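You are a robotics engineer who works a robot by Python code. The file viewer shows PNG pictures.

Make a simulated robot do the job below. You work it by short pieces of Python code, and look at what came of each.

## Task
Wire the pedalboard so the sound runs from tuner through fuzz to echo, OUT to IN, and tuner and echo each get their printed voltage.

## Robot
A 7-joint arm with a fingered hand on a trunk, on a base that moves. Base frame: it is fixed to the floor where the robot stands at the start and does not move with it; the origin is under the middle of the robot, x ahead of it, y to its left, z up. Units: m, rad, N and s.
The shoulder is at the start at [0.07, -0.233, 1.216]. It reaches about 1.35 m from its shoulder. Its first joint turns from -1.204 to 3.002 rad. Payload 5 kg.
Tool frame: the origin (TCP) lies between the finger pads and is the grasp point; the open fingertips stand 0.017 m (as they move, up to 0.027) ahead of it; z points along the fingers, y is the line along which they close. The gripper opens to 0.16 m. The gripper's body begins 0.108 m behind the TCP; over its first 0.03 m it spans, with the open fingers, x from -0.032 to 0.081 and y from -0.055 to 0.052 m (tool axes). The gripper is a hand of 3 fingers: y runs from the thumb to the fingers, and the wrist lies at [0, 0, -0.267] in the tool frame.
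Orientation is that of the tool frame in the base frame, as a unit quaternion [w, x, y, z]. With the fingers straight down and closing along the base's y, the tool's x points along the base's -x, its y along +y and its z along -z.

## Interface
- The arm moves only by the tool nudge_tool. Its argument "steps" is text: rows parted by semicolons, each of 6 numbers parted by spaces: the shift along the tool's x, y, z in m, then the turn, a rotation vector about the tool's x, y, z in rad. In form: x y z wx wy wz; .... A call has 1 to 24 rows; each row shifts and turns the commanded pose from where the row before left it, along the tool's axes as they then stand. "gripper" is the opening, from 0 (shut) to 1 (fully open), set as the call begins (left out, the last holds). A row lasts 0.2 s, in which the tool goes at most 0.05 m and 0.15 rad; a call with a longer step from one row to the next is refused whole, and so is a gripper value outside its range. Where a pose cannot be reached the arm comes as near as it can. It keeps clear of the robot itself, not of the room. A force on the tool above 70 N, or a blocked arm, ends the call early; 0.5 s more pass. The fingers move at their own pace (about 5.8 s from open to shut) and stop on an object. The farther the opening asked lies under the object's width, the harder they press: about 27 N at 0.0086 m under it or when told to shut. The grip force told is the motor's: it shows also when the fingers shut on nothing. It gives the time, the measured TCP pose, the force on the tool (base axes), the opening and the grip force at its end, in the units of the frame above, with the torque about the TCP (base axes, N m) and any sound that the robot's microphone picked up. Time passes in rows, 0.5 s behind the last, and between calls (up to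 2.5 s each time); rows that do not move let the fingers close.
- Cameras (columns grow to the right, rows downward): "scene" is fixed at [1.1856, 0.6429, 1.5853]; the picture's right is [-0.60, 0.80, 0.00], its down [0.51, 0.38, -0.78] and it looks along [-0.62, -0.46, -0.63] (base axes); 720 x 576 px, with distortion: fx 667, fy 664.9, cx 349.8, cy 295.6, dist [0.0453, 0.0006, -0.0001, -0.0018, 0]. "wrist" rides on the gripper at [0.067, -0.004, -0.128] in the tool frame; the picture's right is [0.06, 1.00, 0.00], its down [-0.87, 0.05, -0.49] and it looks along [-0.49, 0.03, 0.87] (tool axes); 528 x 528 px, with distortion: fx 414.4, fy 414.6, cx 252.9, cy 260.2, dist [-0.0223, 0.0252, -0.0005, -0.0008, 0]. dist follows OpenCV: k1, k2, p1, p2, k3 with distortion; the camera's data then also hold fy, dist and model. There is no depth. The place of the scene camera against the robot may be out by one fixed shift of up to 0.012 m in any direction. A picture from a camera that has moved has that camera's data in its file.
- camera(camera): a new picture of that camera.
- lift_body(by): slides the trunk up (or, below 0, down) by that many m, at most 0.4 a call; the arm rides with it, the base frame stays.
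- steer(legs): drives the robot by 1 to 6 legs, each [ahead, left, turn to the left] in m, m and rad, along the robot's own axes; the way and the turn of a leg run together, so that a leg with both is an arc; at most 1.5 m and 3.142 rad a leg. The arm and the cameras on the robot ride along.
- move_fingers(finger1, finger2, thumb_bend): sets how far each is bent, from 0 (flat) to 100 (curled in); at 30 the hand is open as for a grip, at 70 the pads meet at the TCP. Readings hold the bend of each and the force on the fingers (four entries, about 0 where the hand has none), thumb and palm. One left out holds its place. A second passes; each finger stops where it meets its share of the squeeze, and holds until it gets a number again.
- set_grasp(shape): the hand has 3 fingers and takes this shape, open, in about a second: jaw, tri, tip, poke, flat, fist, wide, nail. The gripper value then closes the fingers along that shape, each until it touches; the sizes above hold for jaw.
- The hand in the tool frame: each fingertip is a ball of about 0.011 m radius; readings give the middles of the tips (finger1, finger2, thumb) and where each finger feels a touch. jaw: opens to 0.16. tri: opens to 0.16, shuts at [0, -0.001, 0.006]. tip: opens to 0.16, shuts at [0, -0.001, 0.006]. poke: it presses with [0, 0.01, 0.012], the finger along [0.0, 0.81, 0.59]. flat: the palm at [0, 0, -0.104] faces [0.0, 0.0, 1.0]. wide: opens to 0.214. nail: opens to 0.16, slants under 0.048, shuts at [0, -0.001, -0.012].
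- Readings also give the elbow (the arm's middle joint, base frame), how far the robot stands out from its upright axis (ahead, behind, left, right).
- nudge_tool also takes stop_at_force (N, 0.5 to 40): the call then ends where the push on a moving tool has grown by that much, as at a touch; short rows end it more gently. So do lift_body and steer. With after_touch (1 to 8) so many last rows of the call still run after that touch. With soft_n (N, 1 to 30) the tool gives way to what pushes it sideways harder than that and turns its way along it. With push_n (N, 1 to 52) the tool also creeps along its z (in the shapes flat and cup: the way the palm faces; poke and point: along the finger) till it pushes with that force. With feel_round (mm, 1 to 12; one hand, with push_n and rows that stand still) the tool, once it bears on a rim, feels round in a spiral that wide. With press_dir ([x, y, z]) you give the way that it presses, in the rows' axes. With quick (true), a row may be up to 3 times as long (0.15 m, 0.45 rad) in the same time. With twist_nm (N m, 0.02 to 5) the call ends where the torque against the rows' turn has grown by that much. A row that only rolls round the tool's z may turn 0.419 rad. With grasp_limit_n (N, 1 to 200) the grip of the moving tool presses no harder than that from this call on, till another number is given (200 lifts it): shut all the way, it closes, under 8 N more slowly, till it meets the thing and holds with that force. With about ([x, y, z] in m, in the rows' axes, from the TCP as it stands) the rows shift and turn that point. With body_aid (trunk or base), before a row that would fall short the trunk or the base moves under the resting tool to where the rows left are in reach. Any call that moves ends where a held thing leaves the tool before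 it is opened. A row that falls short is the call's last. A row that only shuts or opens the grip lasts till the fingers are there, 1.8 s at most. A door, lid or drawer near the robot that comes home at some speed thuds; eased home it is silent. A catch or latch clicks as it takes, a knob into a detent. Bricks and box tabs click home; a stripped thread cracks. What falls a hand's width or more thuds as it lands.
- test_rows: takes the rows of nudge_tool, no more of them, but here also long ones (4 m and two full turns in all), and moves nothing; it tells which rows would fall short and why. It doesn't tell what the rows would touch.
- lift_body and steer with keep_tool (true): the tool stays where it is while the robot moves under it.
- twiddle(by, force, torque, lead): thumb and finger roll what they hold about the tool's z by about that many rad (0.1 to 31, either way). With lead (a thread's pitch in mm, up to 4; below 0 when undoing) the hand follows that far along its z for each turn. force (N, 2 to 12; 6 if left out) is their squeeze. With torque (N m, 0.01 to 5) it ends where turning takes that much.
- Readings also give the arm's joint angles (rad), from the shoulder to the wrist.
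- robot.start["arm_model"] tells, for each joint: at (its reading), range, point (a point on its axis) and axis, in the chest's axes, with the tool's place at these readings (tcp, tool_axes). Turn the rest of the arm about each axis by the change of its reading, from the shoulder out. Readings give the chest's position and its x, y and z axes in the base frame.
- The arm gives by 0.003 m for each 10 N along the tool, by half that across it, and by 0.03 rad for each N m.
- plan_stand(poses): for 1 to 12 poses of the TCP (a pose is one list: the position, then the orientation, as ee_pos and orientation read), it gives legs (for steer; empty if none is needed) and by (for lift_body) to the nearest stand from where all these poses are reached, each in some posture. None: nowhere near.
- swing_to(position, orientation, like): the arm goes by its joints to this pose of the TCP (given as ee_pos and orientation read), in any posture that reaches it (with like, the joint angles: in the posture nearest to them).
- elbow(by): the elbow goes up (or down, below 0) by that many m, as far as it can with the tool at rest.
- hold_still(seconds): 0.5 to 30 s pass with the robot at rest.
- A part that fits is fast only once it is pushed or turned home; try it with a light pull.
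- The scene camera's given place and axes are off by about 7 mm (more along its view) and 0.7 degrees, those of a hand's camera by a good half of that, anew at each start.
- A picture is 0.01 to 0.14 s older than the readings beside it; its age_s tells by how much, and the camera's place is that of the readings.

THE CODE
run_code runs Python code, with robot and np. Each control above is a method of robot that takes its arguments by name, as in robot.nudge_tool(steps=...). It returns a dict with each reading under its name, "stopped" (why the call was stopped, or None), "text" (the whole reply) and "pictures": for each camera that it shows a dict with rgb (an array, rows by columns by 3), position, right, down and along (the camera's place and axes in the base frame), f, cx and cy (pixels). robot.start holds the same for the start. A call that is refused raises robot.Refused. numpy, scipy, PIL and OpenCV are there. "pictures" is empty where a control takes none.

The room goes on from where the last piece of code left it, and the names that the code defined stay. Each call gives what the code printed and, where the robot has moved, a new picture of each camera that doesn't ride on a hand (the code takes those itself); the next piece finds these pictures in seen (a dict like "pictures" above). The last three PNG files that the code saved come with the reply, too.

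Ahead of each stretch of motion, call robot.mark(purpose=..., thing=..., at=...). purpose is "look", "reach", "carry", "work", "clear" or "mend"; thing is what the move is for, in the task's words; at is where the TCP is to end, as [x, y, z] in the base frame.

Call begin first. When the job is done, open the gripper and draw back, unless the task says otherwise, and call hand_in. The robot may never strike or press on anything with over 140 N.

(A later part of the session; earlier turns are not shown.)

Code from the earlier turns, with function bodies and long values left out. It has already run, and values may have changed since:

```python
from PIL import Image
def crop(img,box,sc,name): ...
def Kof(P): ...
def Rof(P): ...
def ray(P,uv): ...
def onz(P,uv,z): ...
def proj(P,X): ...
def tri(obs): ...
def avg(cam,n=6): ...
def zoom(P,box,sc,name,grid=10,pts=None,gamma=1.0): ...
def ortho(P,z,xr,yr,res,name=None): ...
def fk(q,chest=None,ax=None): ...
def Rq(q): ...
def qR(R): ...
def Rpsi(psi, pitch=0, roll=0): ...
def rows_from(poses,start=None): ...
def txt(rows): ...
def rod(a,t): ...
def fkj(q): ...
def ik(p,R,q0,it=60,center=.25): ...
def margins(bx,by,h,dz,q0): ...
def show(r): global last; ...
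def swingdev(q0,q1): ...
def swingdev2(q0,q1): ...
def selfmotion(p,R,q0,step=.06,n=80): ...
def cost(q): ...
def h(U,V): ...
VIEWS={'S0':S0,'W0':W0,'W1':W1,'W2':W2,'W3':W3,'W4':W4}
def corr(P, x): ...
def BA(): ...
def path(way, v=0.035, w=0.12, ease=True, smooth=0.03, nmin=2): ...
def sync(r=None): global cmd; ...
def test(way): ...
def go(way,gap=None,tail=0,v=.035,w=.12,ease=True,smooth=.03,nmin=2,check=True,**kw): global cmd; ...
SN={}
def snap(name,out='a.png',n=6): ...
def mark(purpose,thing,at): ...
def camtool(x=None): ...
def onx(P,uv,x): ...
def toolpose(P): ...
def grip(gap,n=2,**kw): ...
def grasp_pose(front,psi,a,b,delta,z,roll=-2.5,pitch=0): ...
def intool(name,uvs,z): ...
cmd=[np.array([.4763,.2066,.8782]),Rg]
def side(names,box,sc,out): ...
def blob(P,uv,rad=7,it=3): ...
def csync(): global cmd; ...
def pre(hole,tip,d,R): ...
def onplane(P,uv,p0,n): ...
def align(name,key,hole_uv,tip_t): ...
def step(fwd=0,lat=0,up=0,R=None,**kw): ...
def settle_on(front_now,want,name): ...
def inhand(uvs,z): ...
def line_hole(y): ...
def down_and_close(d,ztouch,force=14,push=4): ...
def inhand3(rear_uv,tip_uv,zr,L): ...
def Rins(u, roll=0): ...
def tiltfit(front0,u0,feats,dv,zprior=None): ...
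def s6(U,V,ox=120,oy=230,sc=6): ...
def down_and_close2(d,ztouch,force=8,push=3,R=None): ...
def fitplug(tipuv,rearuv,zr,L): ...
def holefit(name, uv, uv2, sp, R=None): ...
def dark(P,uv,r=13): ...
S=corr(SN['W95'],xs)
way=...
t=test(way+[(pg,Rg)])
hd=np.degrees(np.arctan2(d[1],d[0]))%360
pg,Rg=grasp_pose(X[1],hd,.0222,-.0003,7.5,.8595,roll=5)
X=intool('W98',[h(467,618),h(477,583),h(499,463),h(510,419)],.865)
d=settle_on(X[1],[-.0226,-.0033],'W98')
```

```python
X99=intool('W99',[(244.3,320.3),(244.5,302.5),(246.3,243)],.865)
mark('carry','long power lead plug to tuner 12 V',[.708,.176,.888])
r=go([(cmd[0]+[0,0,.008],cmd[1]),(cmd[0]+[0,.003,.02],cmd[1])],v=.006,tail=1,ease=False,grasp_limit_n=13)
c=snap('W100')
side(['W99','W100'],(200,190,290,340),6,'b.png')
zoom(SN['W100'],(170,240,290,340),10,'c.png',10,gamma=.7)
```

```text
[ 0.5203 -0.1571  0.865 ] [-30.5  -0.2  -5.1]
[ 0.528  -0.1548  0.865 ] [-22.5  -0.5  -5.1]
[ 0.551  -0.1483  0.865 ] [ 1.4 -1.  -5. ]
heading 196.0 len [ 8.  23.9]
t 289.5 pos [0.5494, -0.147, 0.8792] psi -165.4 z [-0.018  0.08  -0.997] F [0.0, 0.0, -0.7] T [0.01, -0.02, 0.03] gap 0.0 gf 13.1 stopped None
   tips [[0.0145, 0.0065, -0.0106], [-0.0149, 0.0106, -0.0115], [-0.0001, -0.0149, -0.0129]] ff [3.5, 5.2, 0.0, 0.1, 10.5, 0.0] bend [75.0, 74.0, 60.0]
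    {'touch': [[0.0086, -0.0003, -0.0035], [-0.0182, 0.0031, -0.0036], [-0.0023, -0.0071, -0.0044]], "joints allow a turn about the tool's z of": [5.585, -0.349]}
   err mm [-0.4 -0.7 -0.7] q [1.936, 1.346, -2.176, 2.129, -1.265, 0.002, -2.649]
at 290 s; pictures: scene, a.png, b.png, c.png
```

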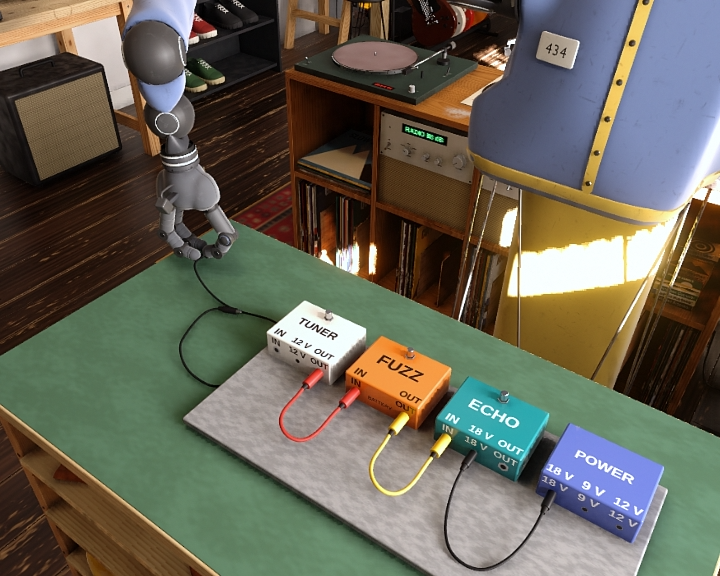

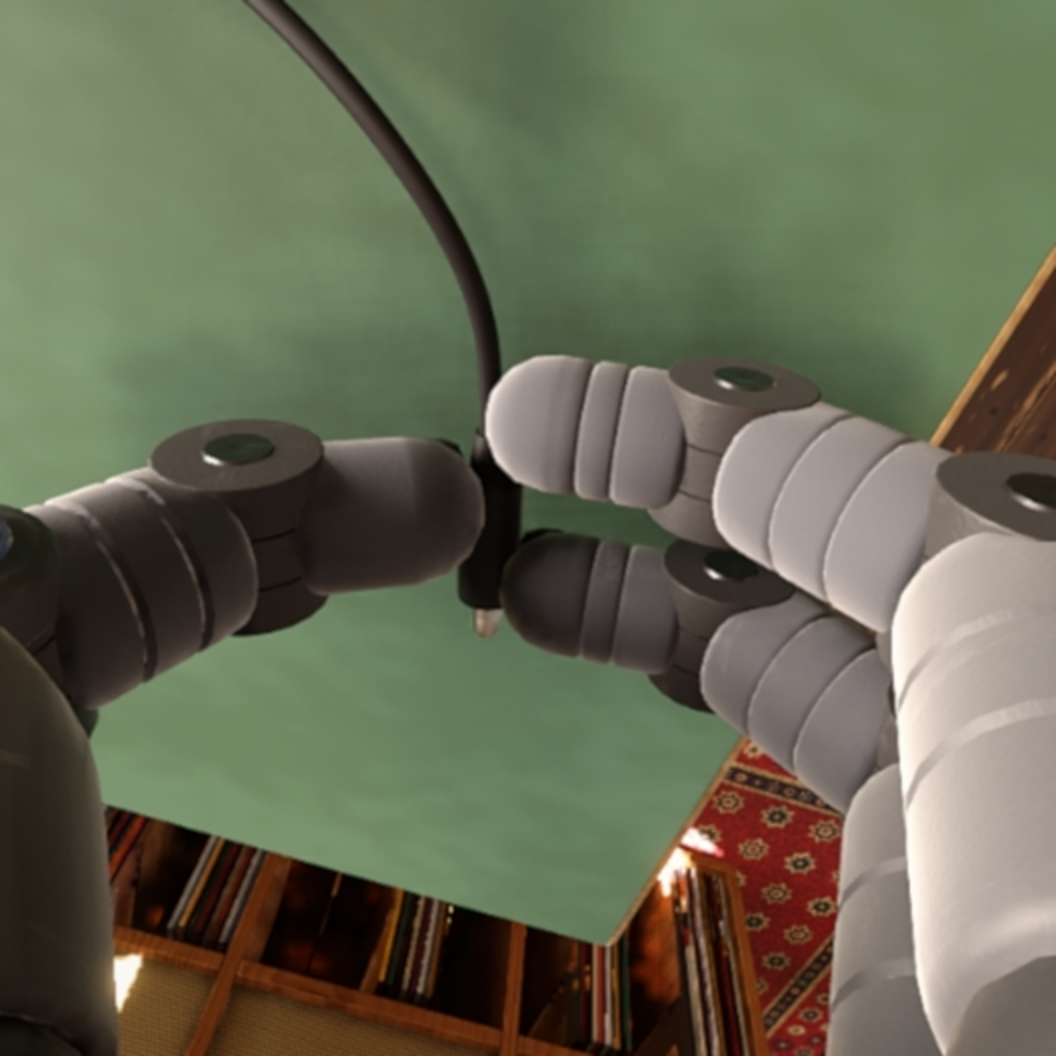

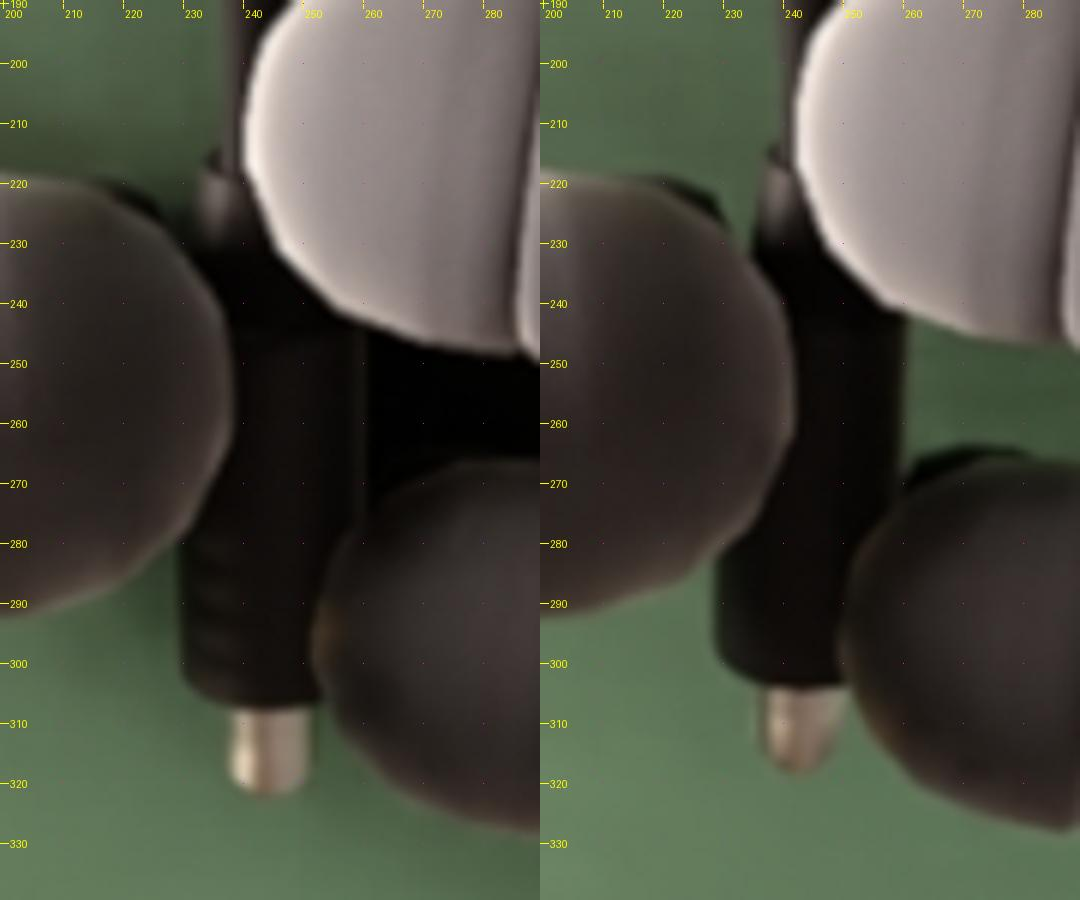

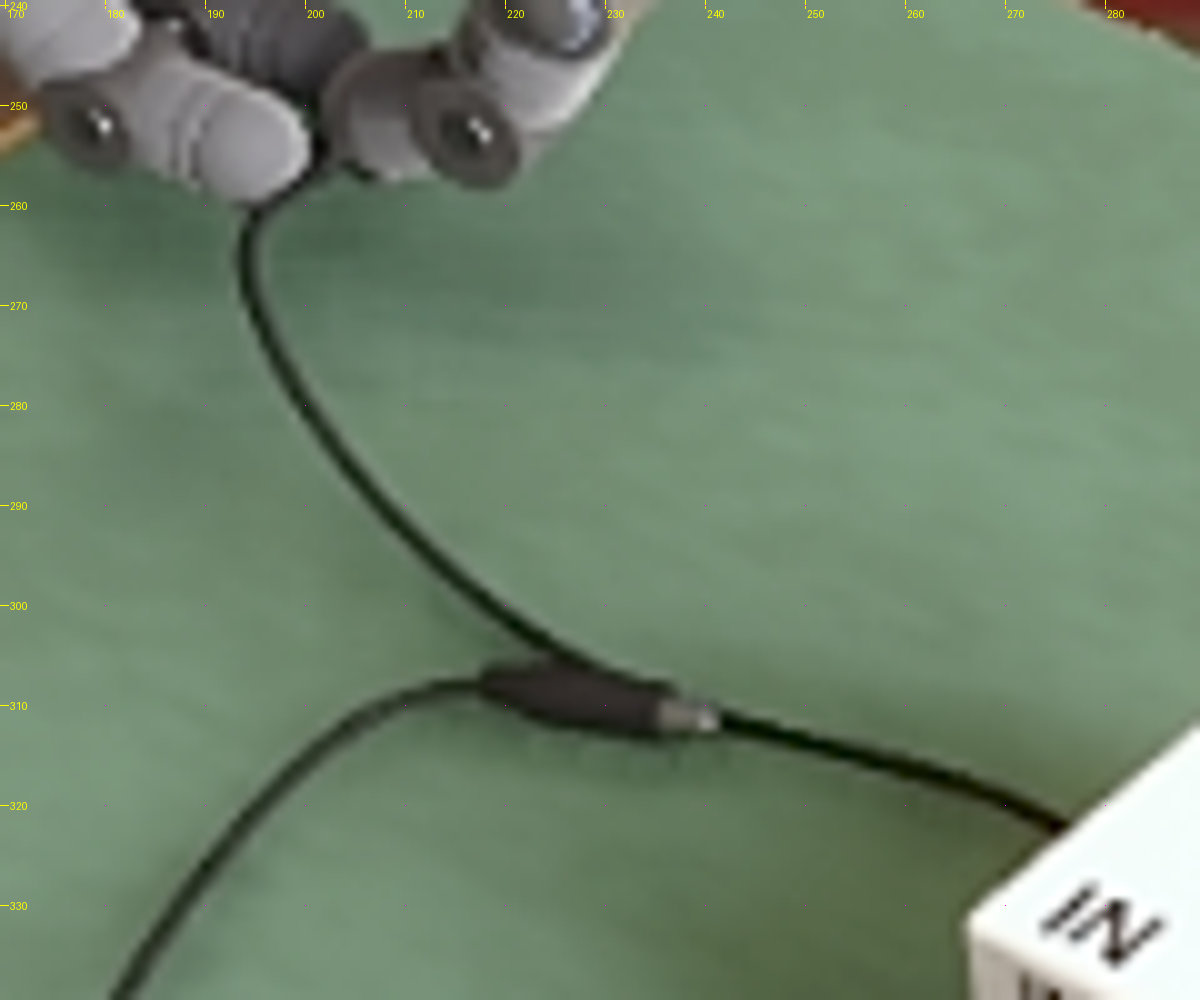

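```python
way=[(np.array([.53,-.13,.95]),Rpsi(193,0,4)),(np.array([.535,-.07,1.07]),Rpsi(190,0,3)),(np.array([.60,.01,1.15]),Rpsi(185,0,3)),(np.array([.72,.05,1.17]),Rpsi(180,0,3)),(np.array([.79,.08,1.15]),Rpsi(175,0,3))]
r=go(way,v=.027,tail=1,smooth=.05)
c=snap('W101')
Image.fromarray(SN['W101']['rgb']).crop((0,150,400,500)).resize((1200,1050),Image.BICUBIC).save('b.png')
```

```text
t 294.6 pos [0.7878, 0.0801, 1.1503] psi 175.1 z [ 0.002  0.056 -0.998] F [-1.6, -0.9, -1.9] T [0.02, 0.0, 0.0] gap 0.0 gf 13.0 stopped None
   tips [[0.0153, 0.0075, -0.0099], [-0.0144, 0.0111, -0.0119], [0.0004, -0.0154, -0.0124]] ff [6.5, 7.5, 0.1, 0.0, 13.5, 0.0] bend [75.0, 74.0, 60.0]
    {'touch': [[0.0095, -0.0003, 0.0004], [-0.0104, 0.003, -0.0039], [-0.0018, -0.0068, -0.002]], "joints allow a turn about the tool's z of": [5.061, -1.047]}
   err mm [-2.2  0.1  0.3] q [2.246, 0.677, -2.182, 1.773, -1.253, 0.489, -2.033]
at 295 s; pictures: scene, a.png, b.png
```

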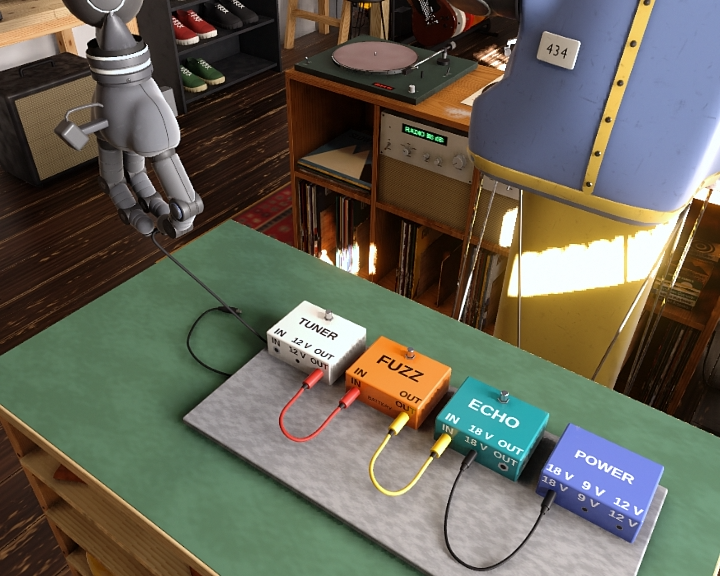

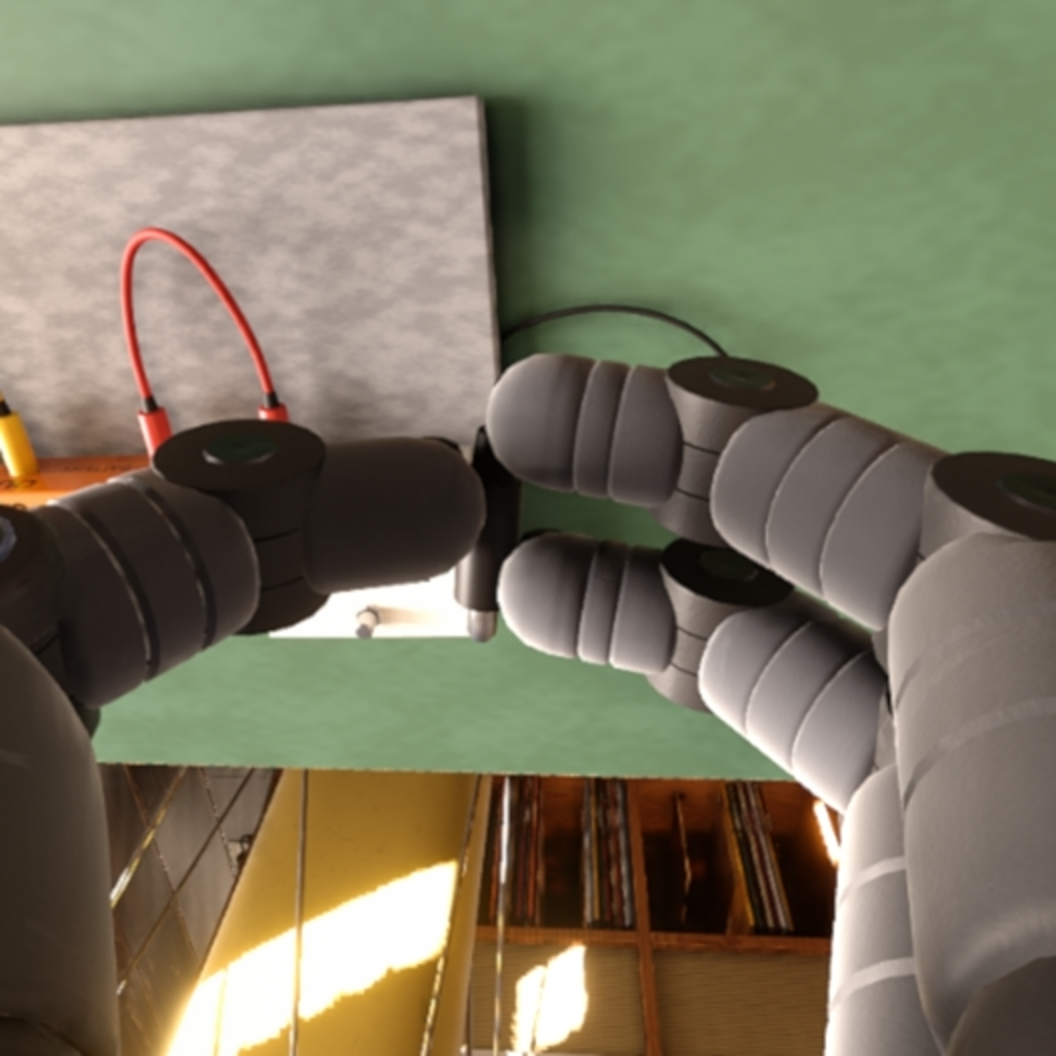

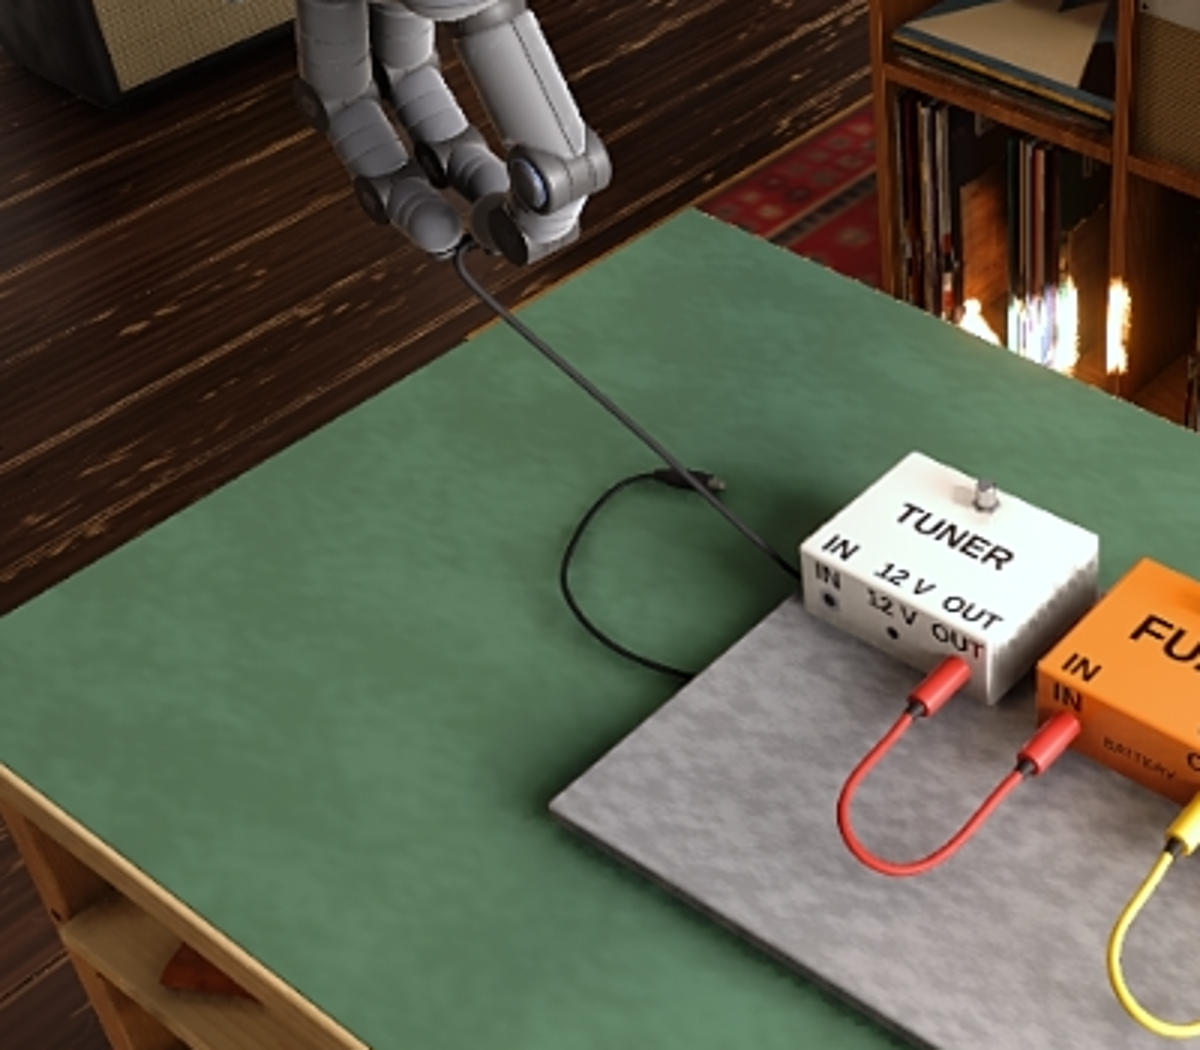

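```python
print([ (k,np.round(toolpose(v)[0],3).tolist()) for k,v in VIEWS.items() if toolpose(v)[0][1]<.2 and int(k[1:])<74] if all(k[1:].isdigit() for k in VIEWS) else list(VIEWS))
ims=[]
ks=list(SN);print(ks[:5])
for P in [robot.start['pictures']['scene'],SN['W66'],SN['W100'],SN['W101']]:
    ims.append(np.array(Image.fromarray(P['rgb']).crop((120,240,330,430)).resize((630,570),Image.BICUBIC)))
Image.fromarray(np.vstack([np.hstack(ims[:2]),np.hstack(ims[2:])])).save('b.png')
zoom(SN['W101'],(170,390,330,500),8,'c.png',10,gamma=.5)
```

```text
[('W0', [0.589, -0.372, 1.176]), ('W1', [0.588, -0.033, 1.174]), ('W2', [0.588, -0.031, 1.275]), ('W3', [0.561, 0.034, 1.203]), ('W4', [0.66, 0.149, 1.12]), ('W49', [0.798, 0.01, 0.905]), ('W50', [0.8, 0.011, 0.864]), ('W51', [0.799, 0.011, 0.866]), ('W52', [0.729, 0.054, 0.866]), ('W53', [0.723, 0.045, 0.865]), ('W54', [0.736, 0.044, 0.862]), ('W55', [0.735, 0.043, 0.858]), ('W56', [0.689, 0.04, 0.962]), ('W57', [0.643, 0.035, 0.962]), ('W58', [0.72, 0.106, 1.103]), ('W59', [0.72, 0.105, 1.103]), ('W66', [0.751, 0.194, 0.902]), ('W67', [0.751, 0.194, 0.902]), ('W68', [0.752, 0.196, 0.88]), ('W69', [0.753, 0.196, 0.874])]
['W5', 'W6', 'W7', 'W8', 'W9']
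at 295 s; pictures: b.png, c.png
```

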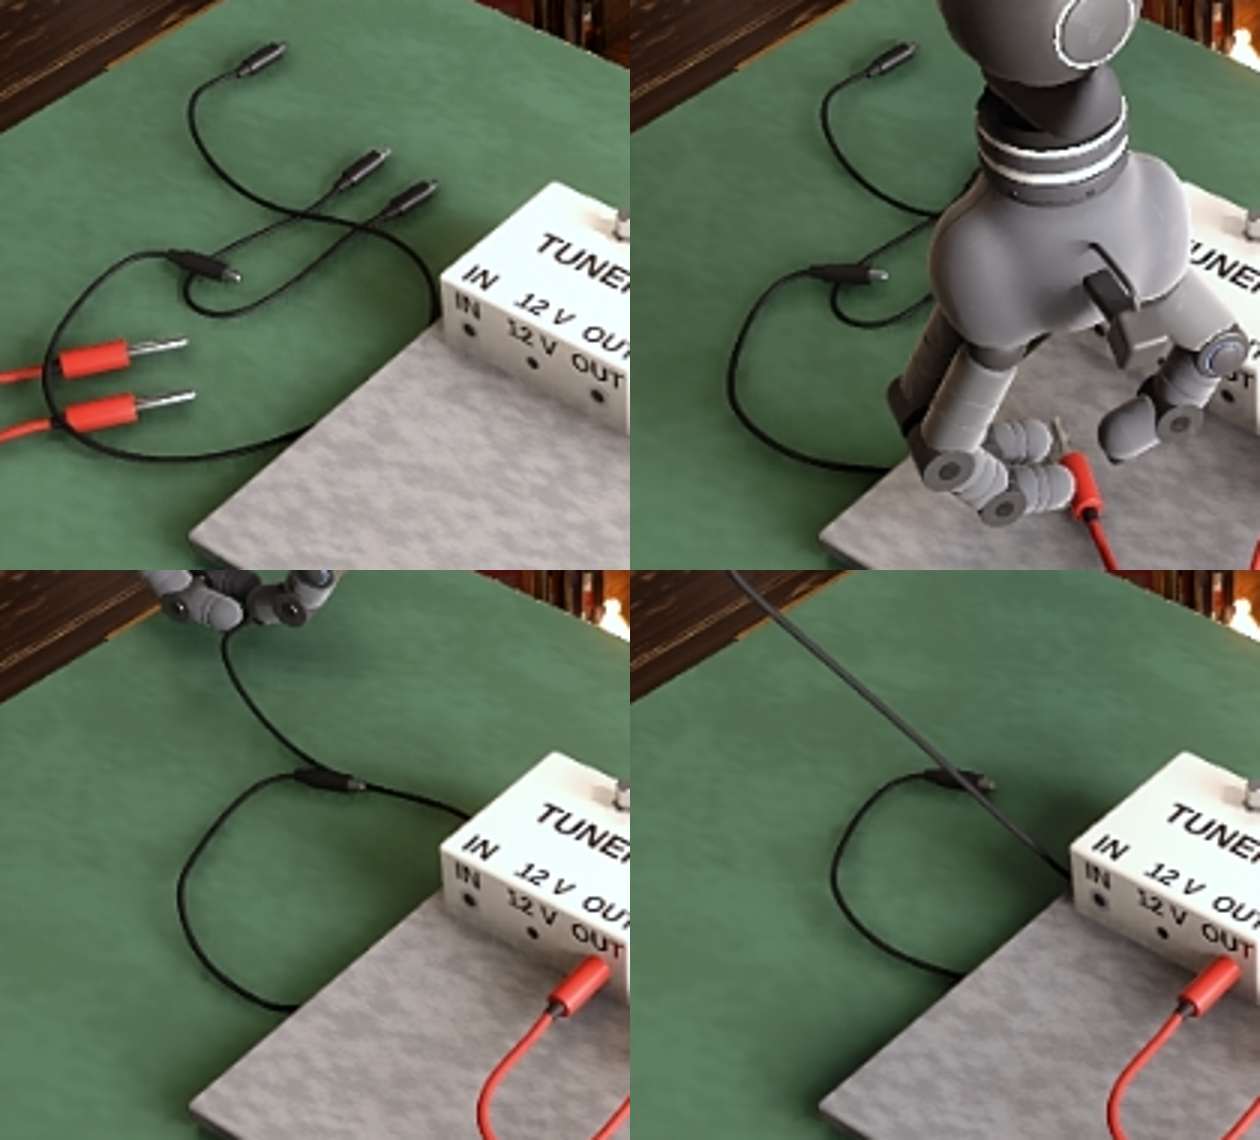

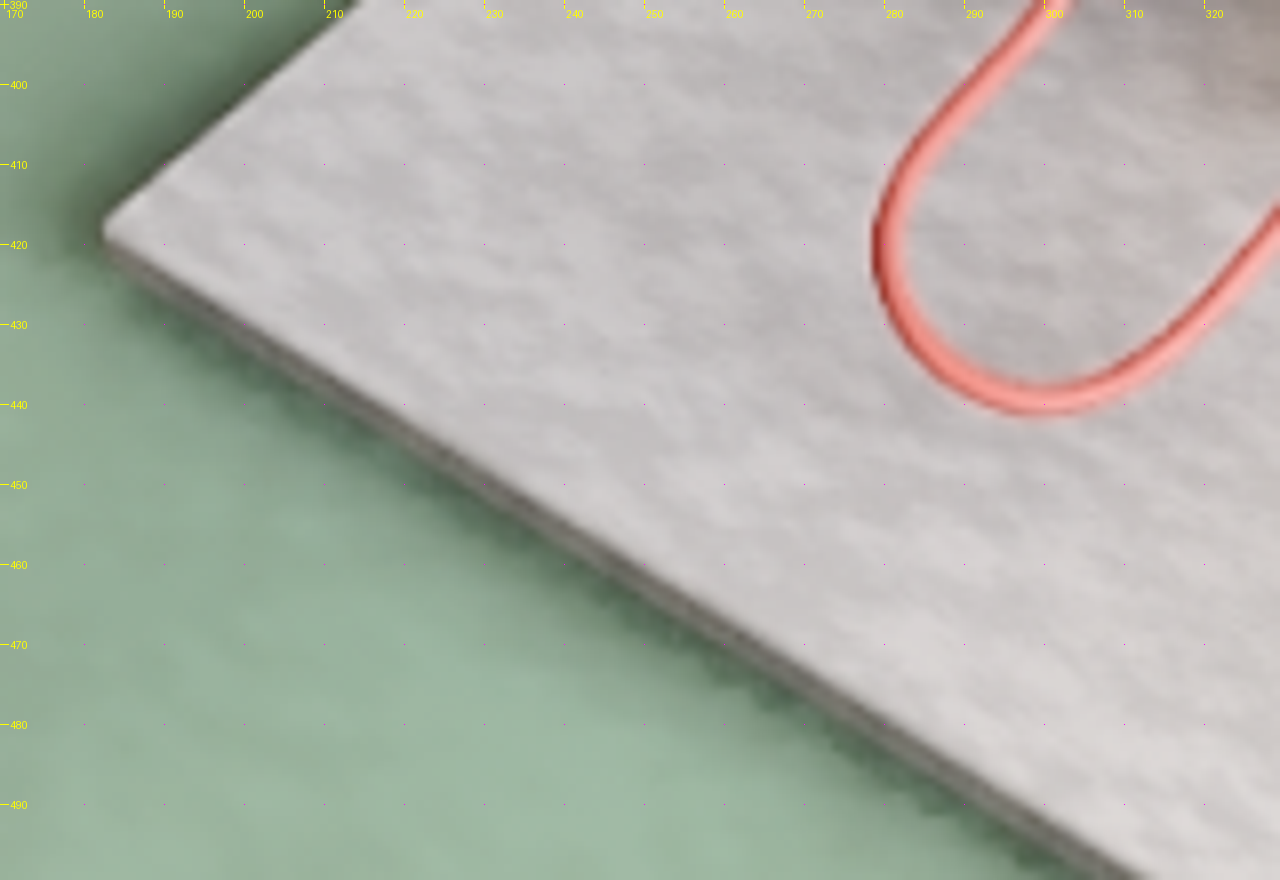

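```python
def G(P,g=.6): return (255*(P['rgb']/255.)**g).astype(np.uint8)
Image.fromarray(np.vstack([np.hstack([G(VIEWS['W1']),G(VIEWS['W3'])]),np.hstack([G(VIEWS['W49']),G(VIEWS['W52'])])])).resize((1400,1400),Image.BICUBIC).save('a.png')
Image.fromarray(np.vstack([np.hstack([G(VIEWS['W55']),G(VIEWS['W56'])]),np.hstack([G(VIEWS['W57']),G(VIEWS['W59'])])])).resize((1400,1400),Image.BICUBIC).save('b.png')
zoom(VIEWS['W101'],(200,140,330,340),6,'c.png',10,gamma=.5)
```

```text
at 295 s; pictures: a.png, b.png, c.png
```

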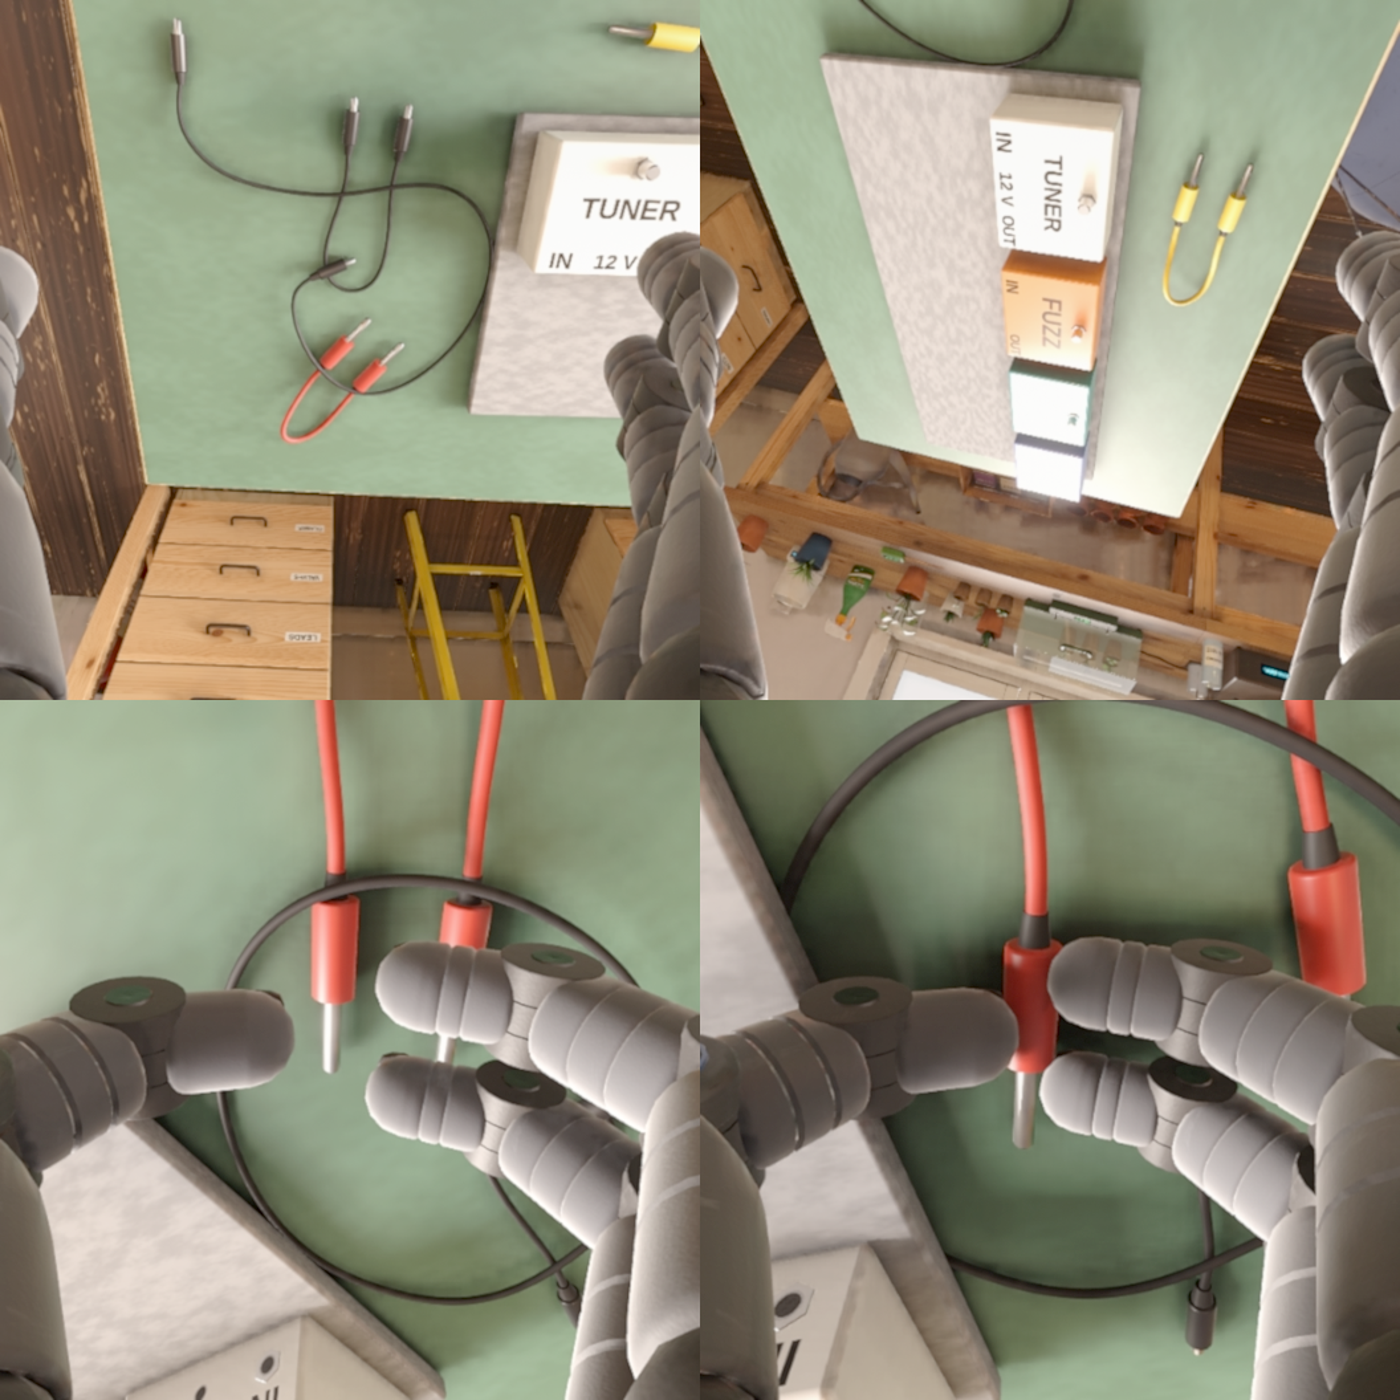

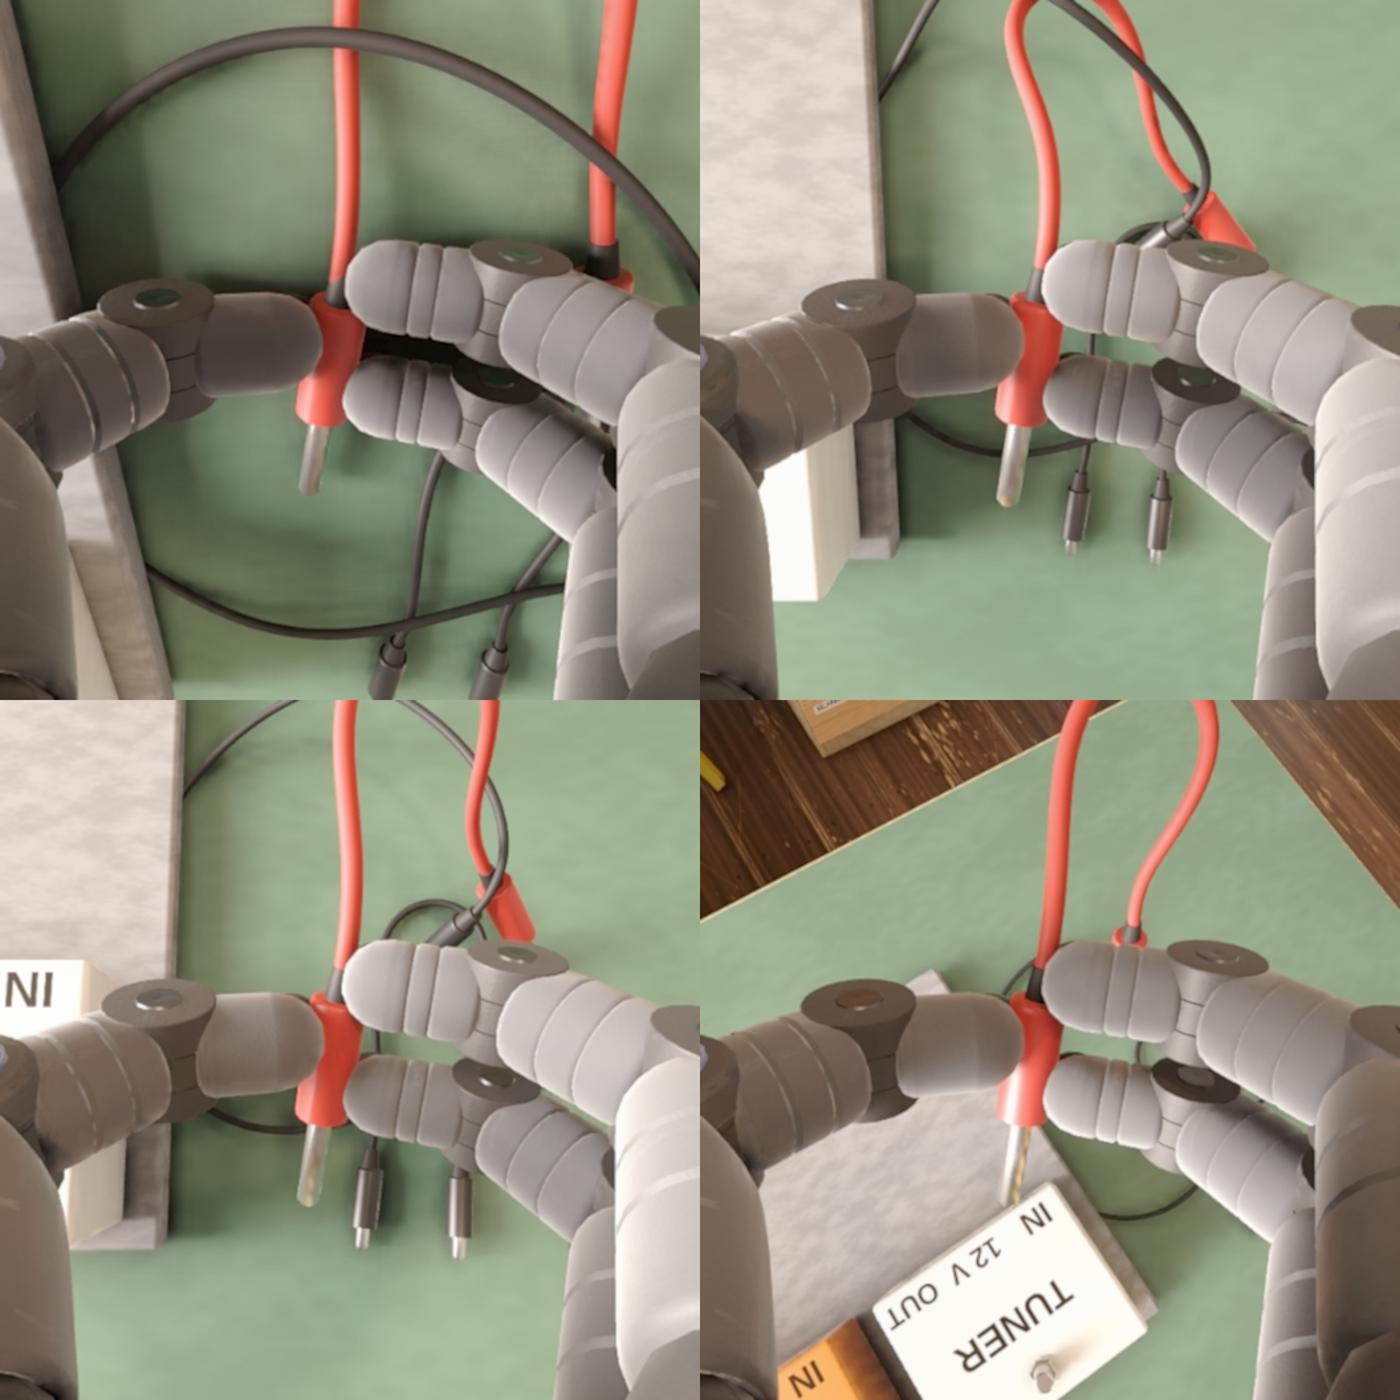

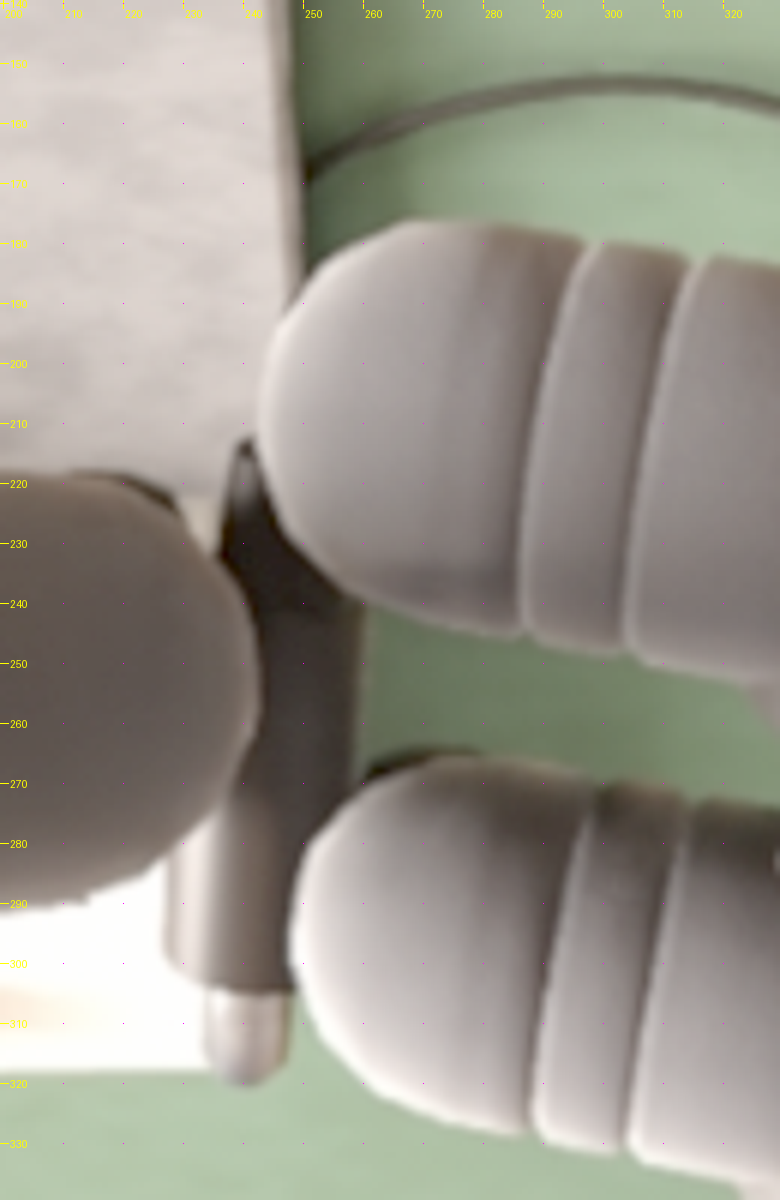

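```python
way=[(np.array([.787,-.02,1.085]),Rpsi(188,4,2)),(np.array([.79,-.135,.99]),Rpsi(200,8,0))]
print(test(way+[(np.array([.84,-.21,.985]),Rpsi(200,8,0))]))
mark('mend','long power lead, cord caught under the board edge',[.83,-.195,.985])
r=go(way,v=.025,tail=1,smooth=.05)
c=snap('W102')
Image.fromarray(SN['W102']['rgb']).crop((0,150,400,500)).resize((1200,1050),Image.BICUBIC).save('b.png')
```

```text
every row is in reach
t 297.6 pos [0.7894, -0.1342, 0.9903] psi -159.9 z [-0.129 -0.047 -0.99 ] F [-0.3, -0.1, 0.1] T [-0.03, -0.01, 0.01] gap 0.0 gf 12.8 stopped None
   tips [[0.0153, 0.0075, -0.0099], [-0.0144, 0.0111, -0.0119], [0.0004, -0.0154, -0.0124]] ff [7.0, 7.0, 0.0, 0.0, 14.4, 0.0] bend [75.0, 74.0, 60.0]
    {'touch': [[0.0089, 0.0, 0.0008], [-0.0115, 0.0033, -0.0038], [-0.002, -0.0072, -0.0032]], "joints allow a turn about the tool's z of": [5.76, -0.175]}
   err mm [-0.6  0.8  0.3] q [2.142, 0.754, -2.477, 1.593, -1.199, 0.438, -2.794]
at 298 s; pictures: scene, a.png, b.png
```

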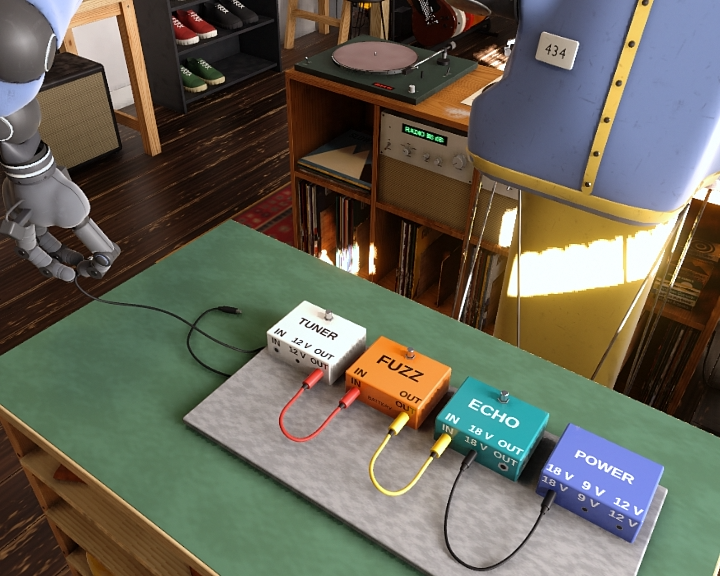

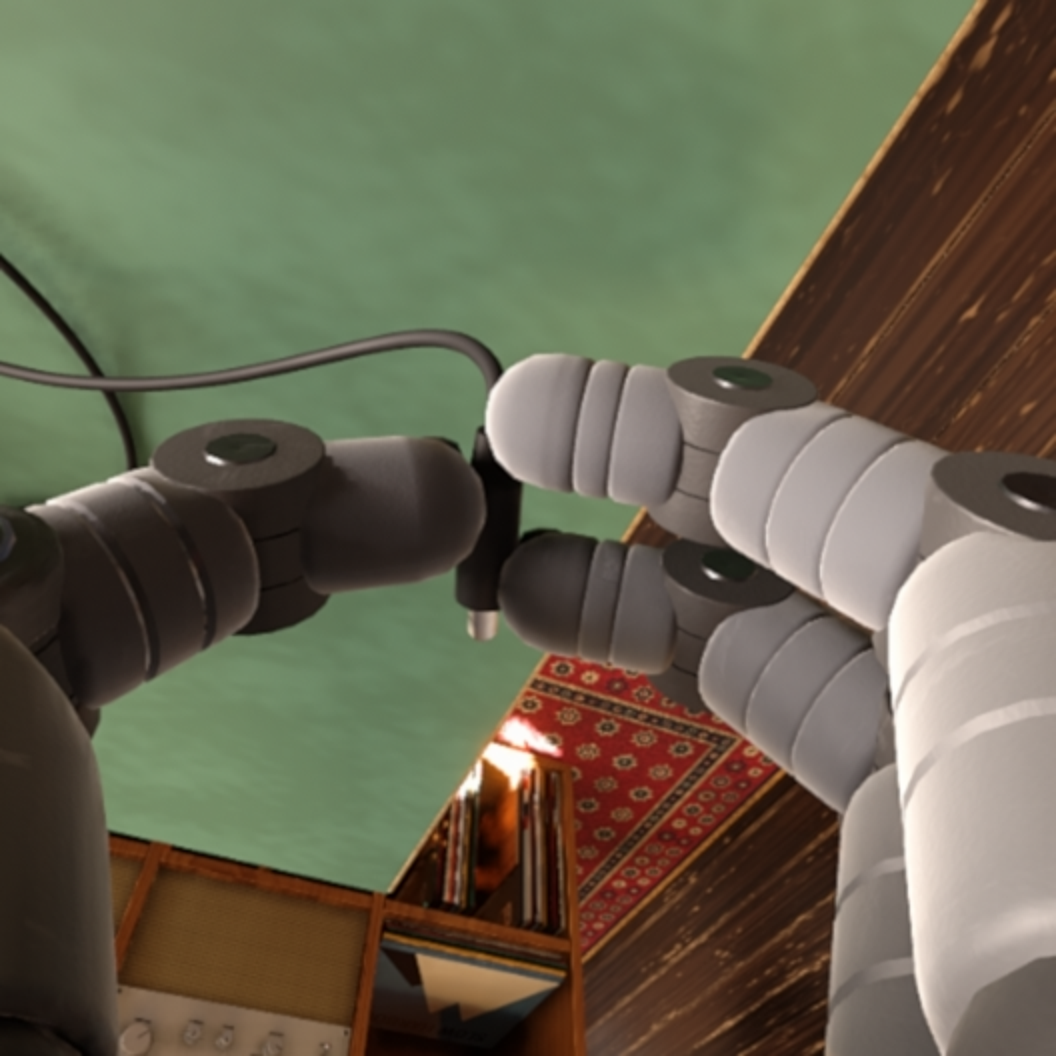

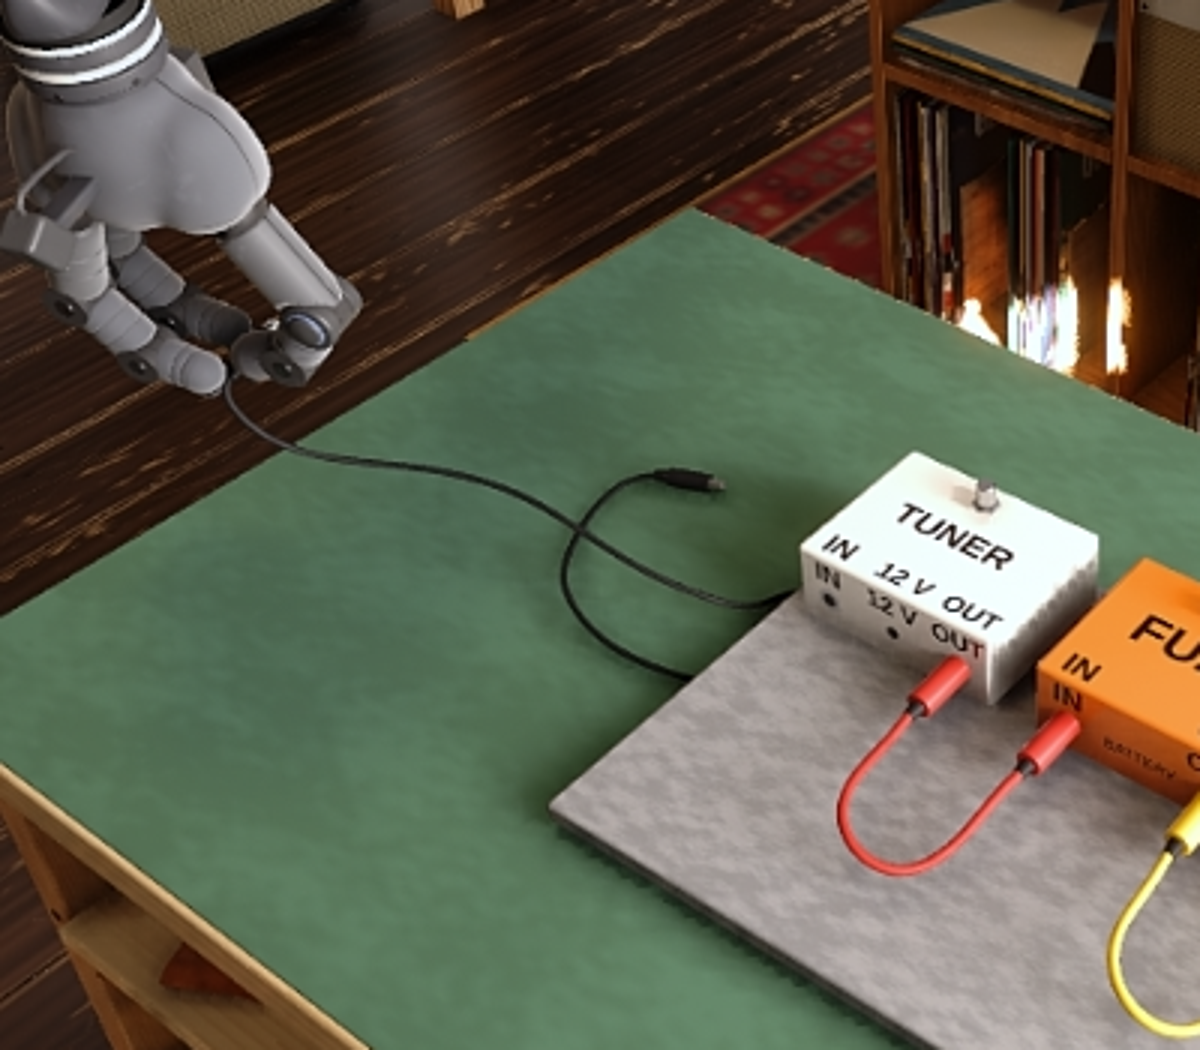

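```python
way=[(np.array([.805,-.16,.955]),Rpsi(198,8,0)),(np.array([.845,-.195,.93]),Rpsi(195,8,0))]
r=go(way,v=.012,smooth=.05,ease=False,stop_at_force=2.6)
c=snap('W103')
Image.fromarray(SN['W103']['rgb']).crop((0,150,400,500)).resize((1200,1050),Image.BICUBIC).save('b.png')
```

```text
t 302.2 pos [0.8449, -0.1941, 0.9293] psi -164.8 z [-0.132 -0.036 -0.991] F [-0.3, 0.2, -0.3] T [0.03, 0.01, -0.03] gap 0.0 gf 12.4 stopped None
   tips [[0.0153, 0.0075, -0.0099], [-0.0153, 0.0118, -0.0113], [0.0004, -0.0154, -0.0124]] ff [6.8, 7.0, 0.0, 0.0, 14.4, 0.0] bend [75.0, 74.0, 60.0]
    {'touch': [[0.0093, -0.0003, 0.0], [-0.0108, 0.0028, -0.0034], [-0.0022, -0.007, -0.0027]], "joints allow a turn about the tool's z of": [5.934, -0.175]}
   err mm [-0.1  0.9 -0.7] q [1.977, 0.733, -2.436, 1.337, -1.189, 0.454, -2.883]
at 302 s; pictures: scene, a.png, b.png
```

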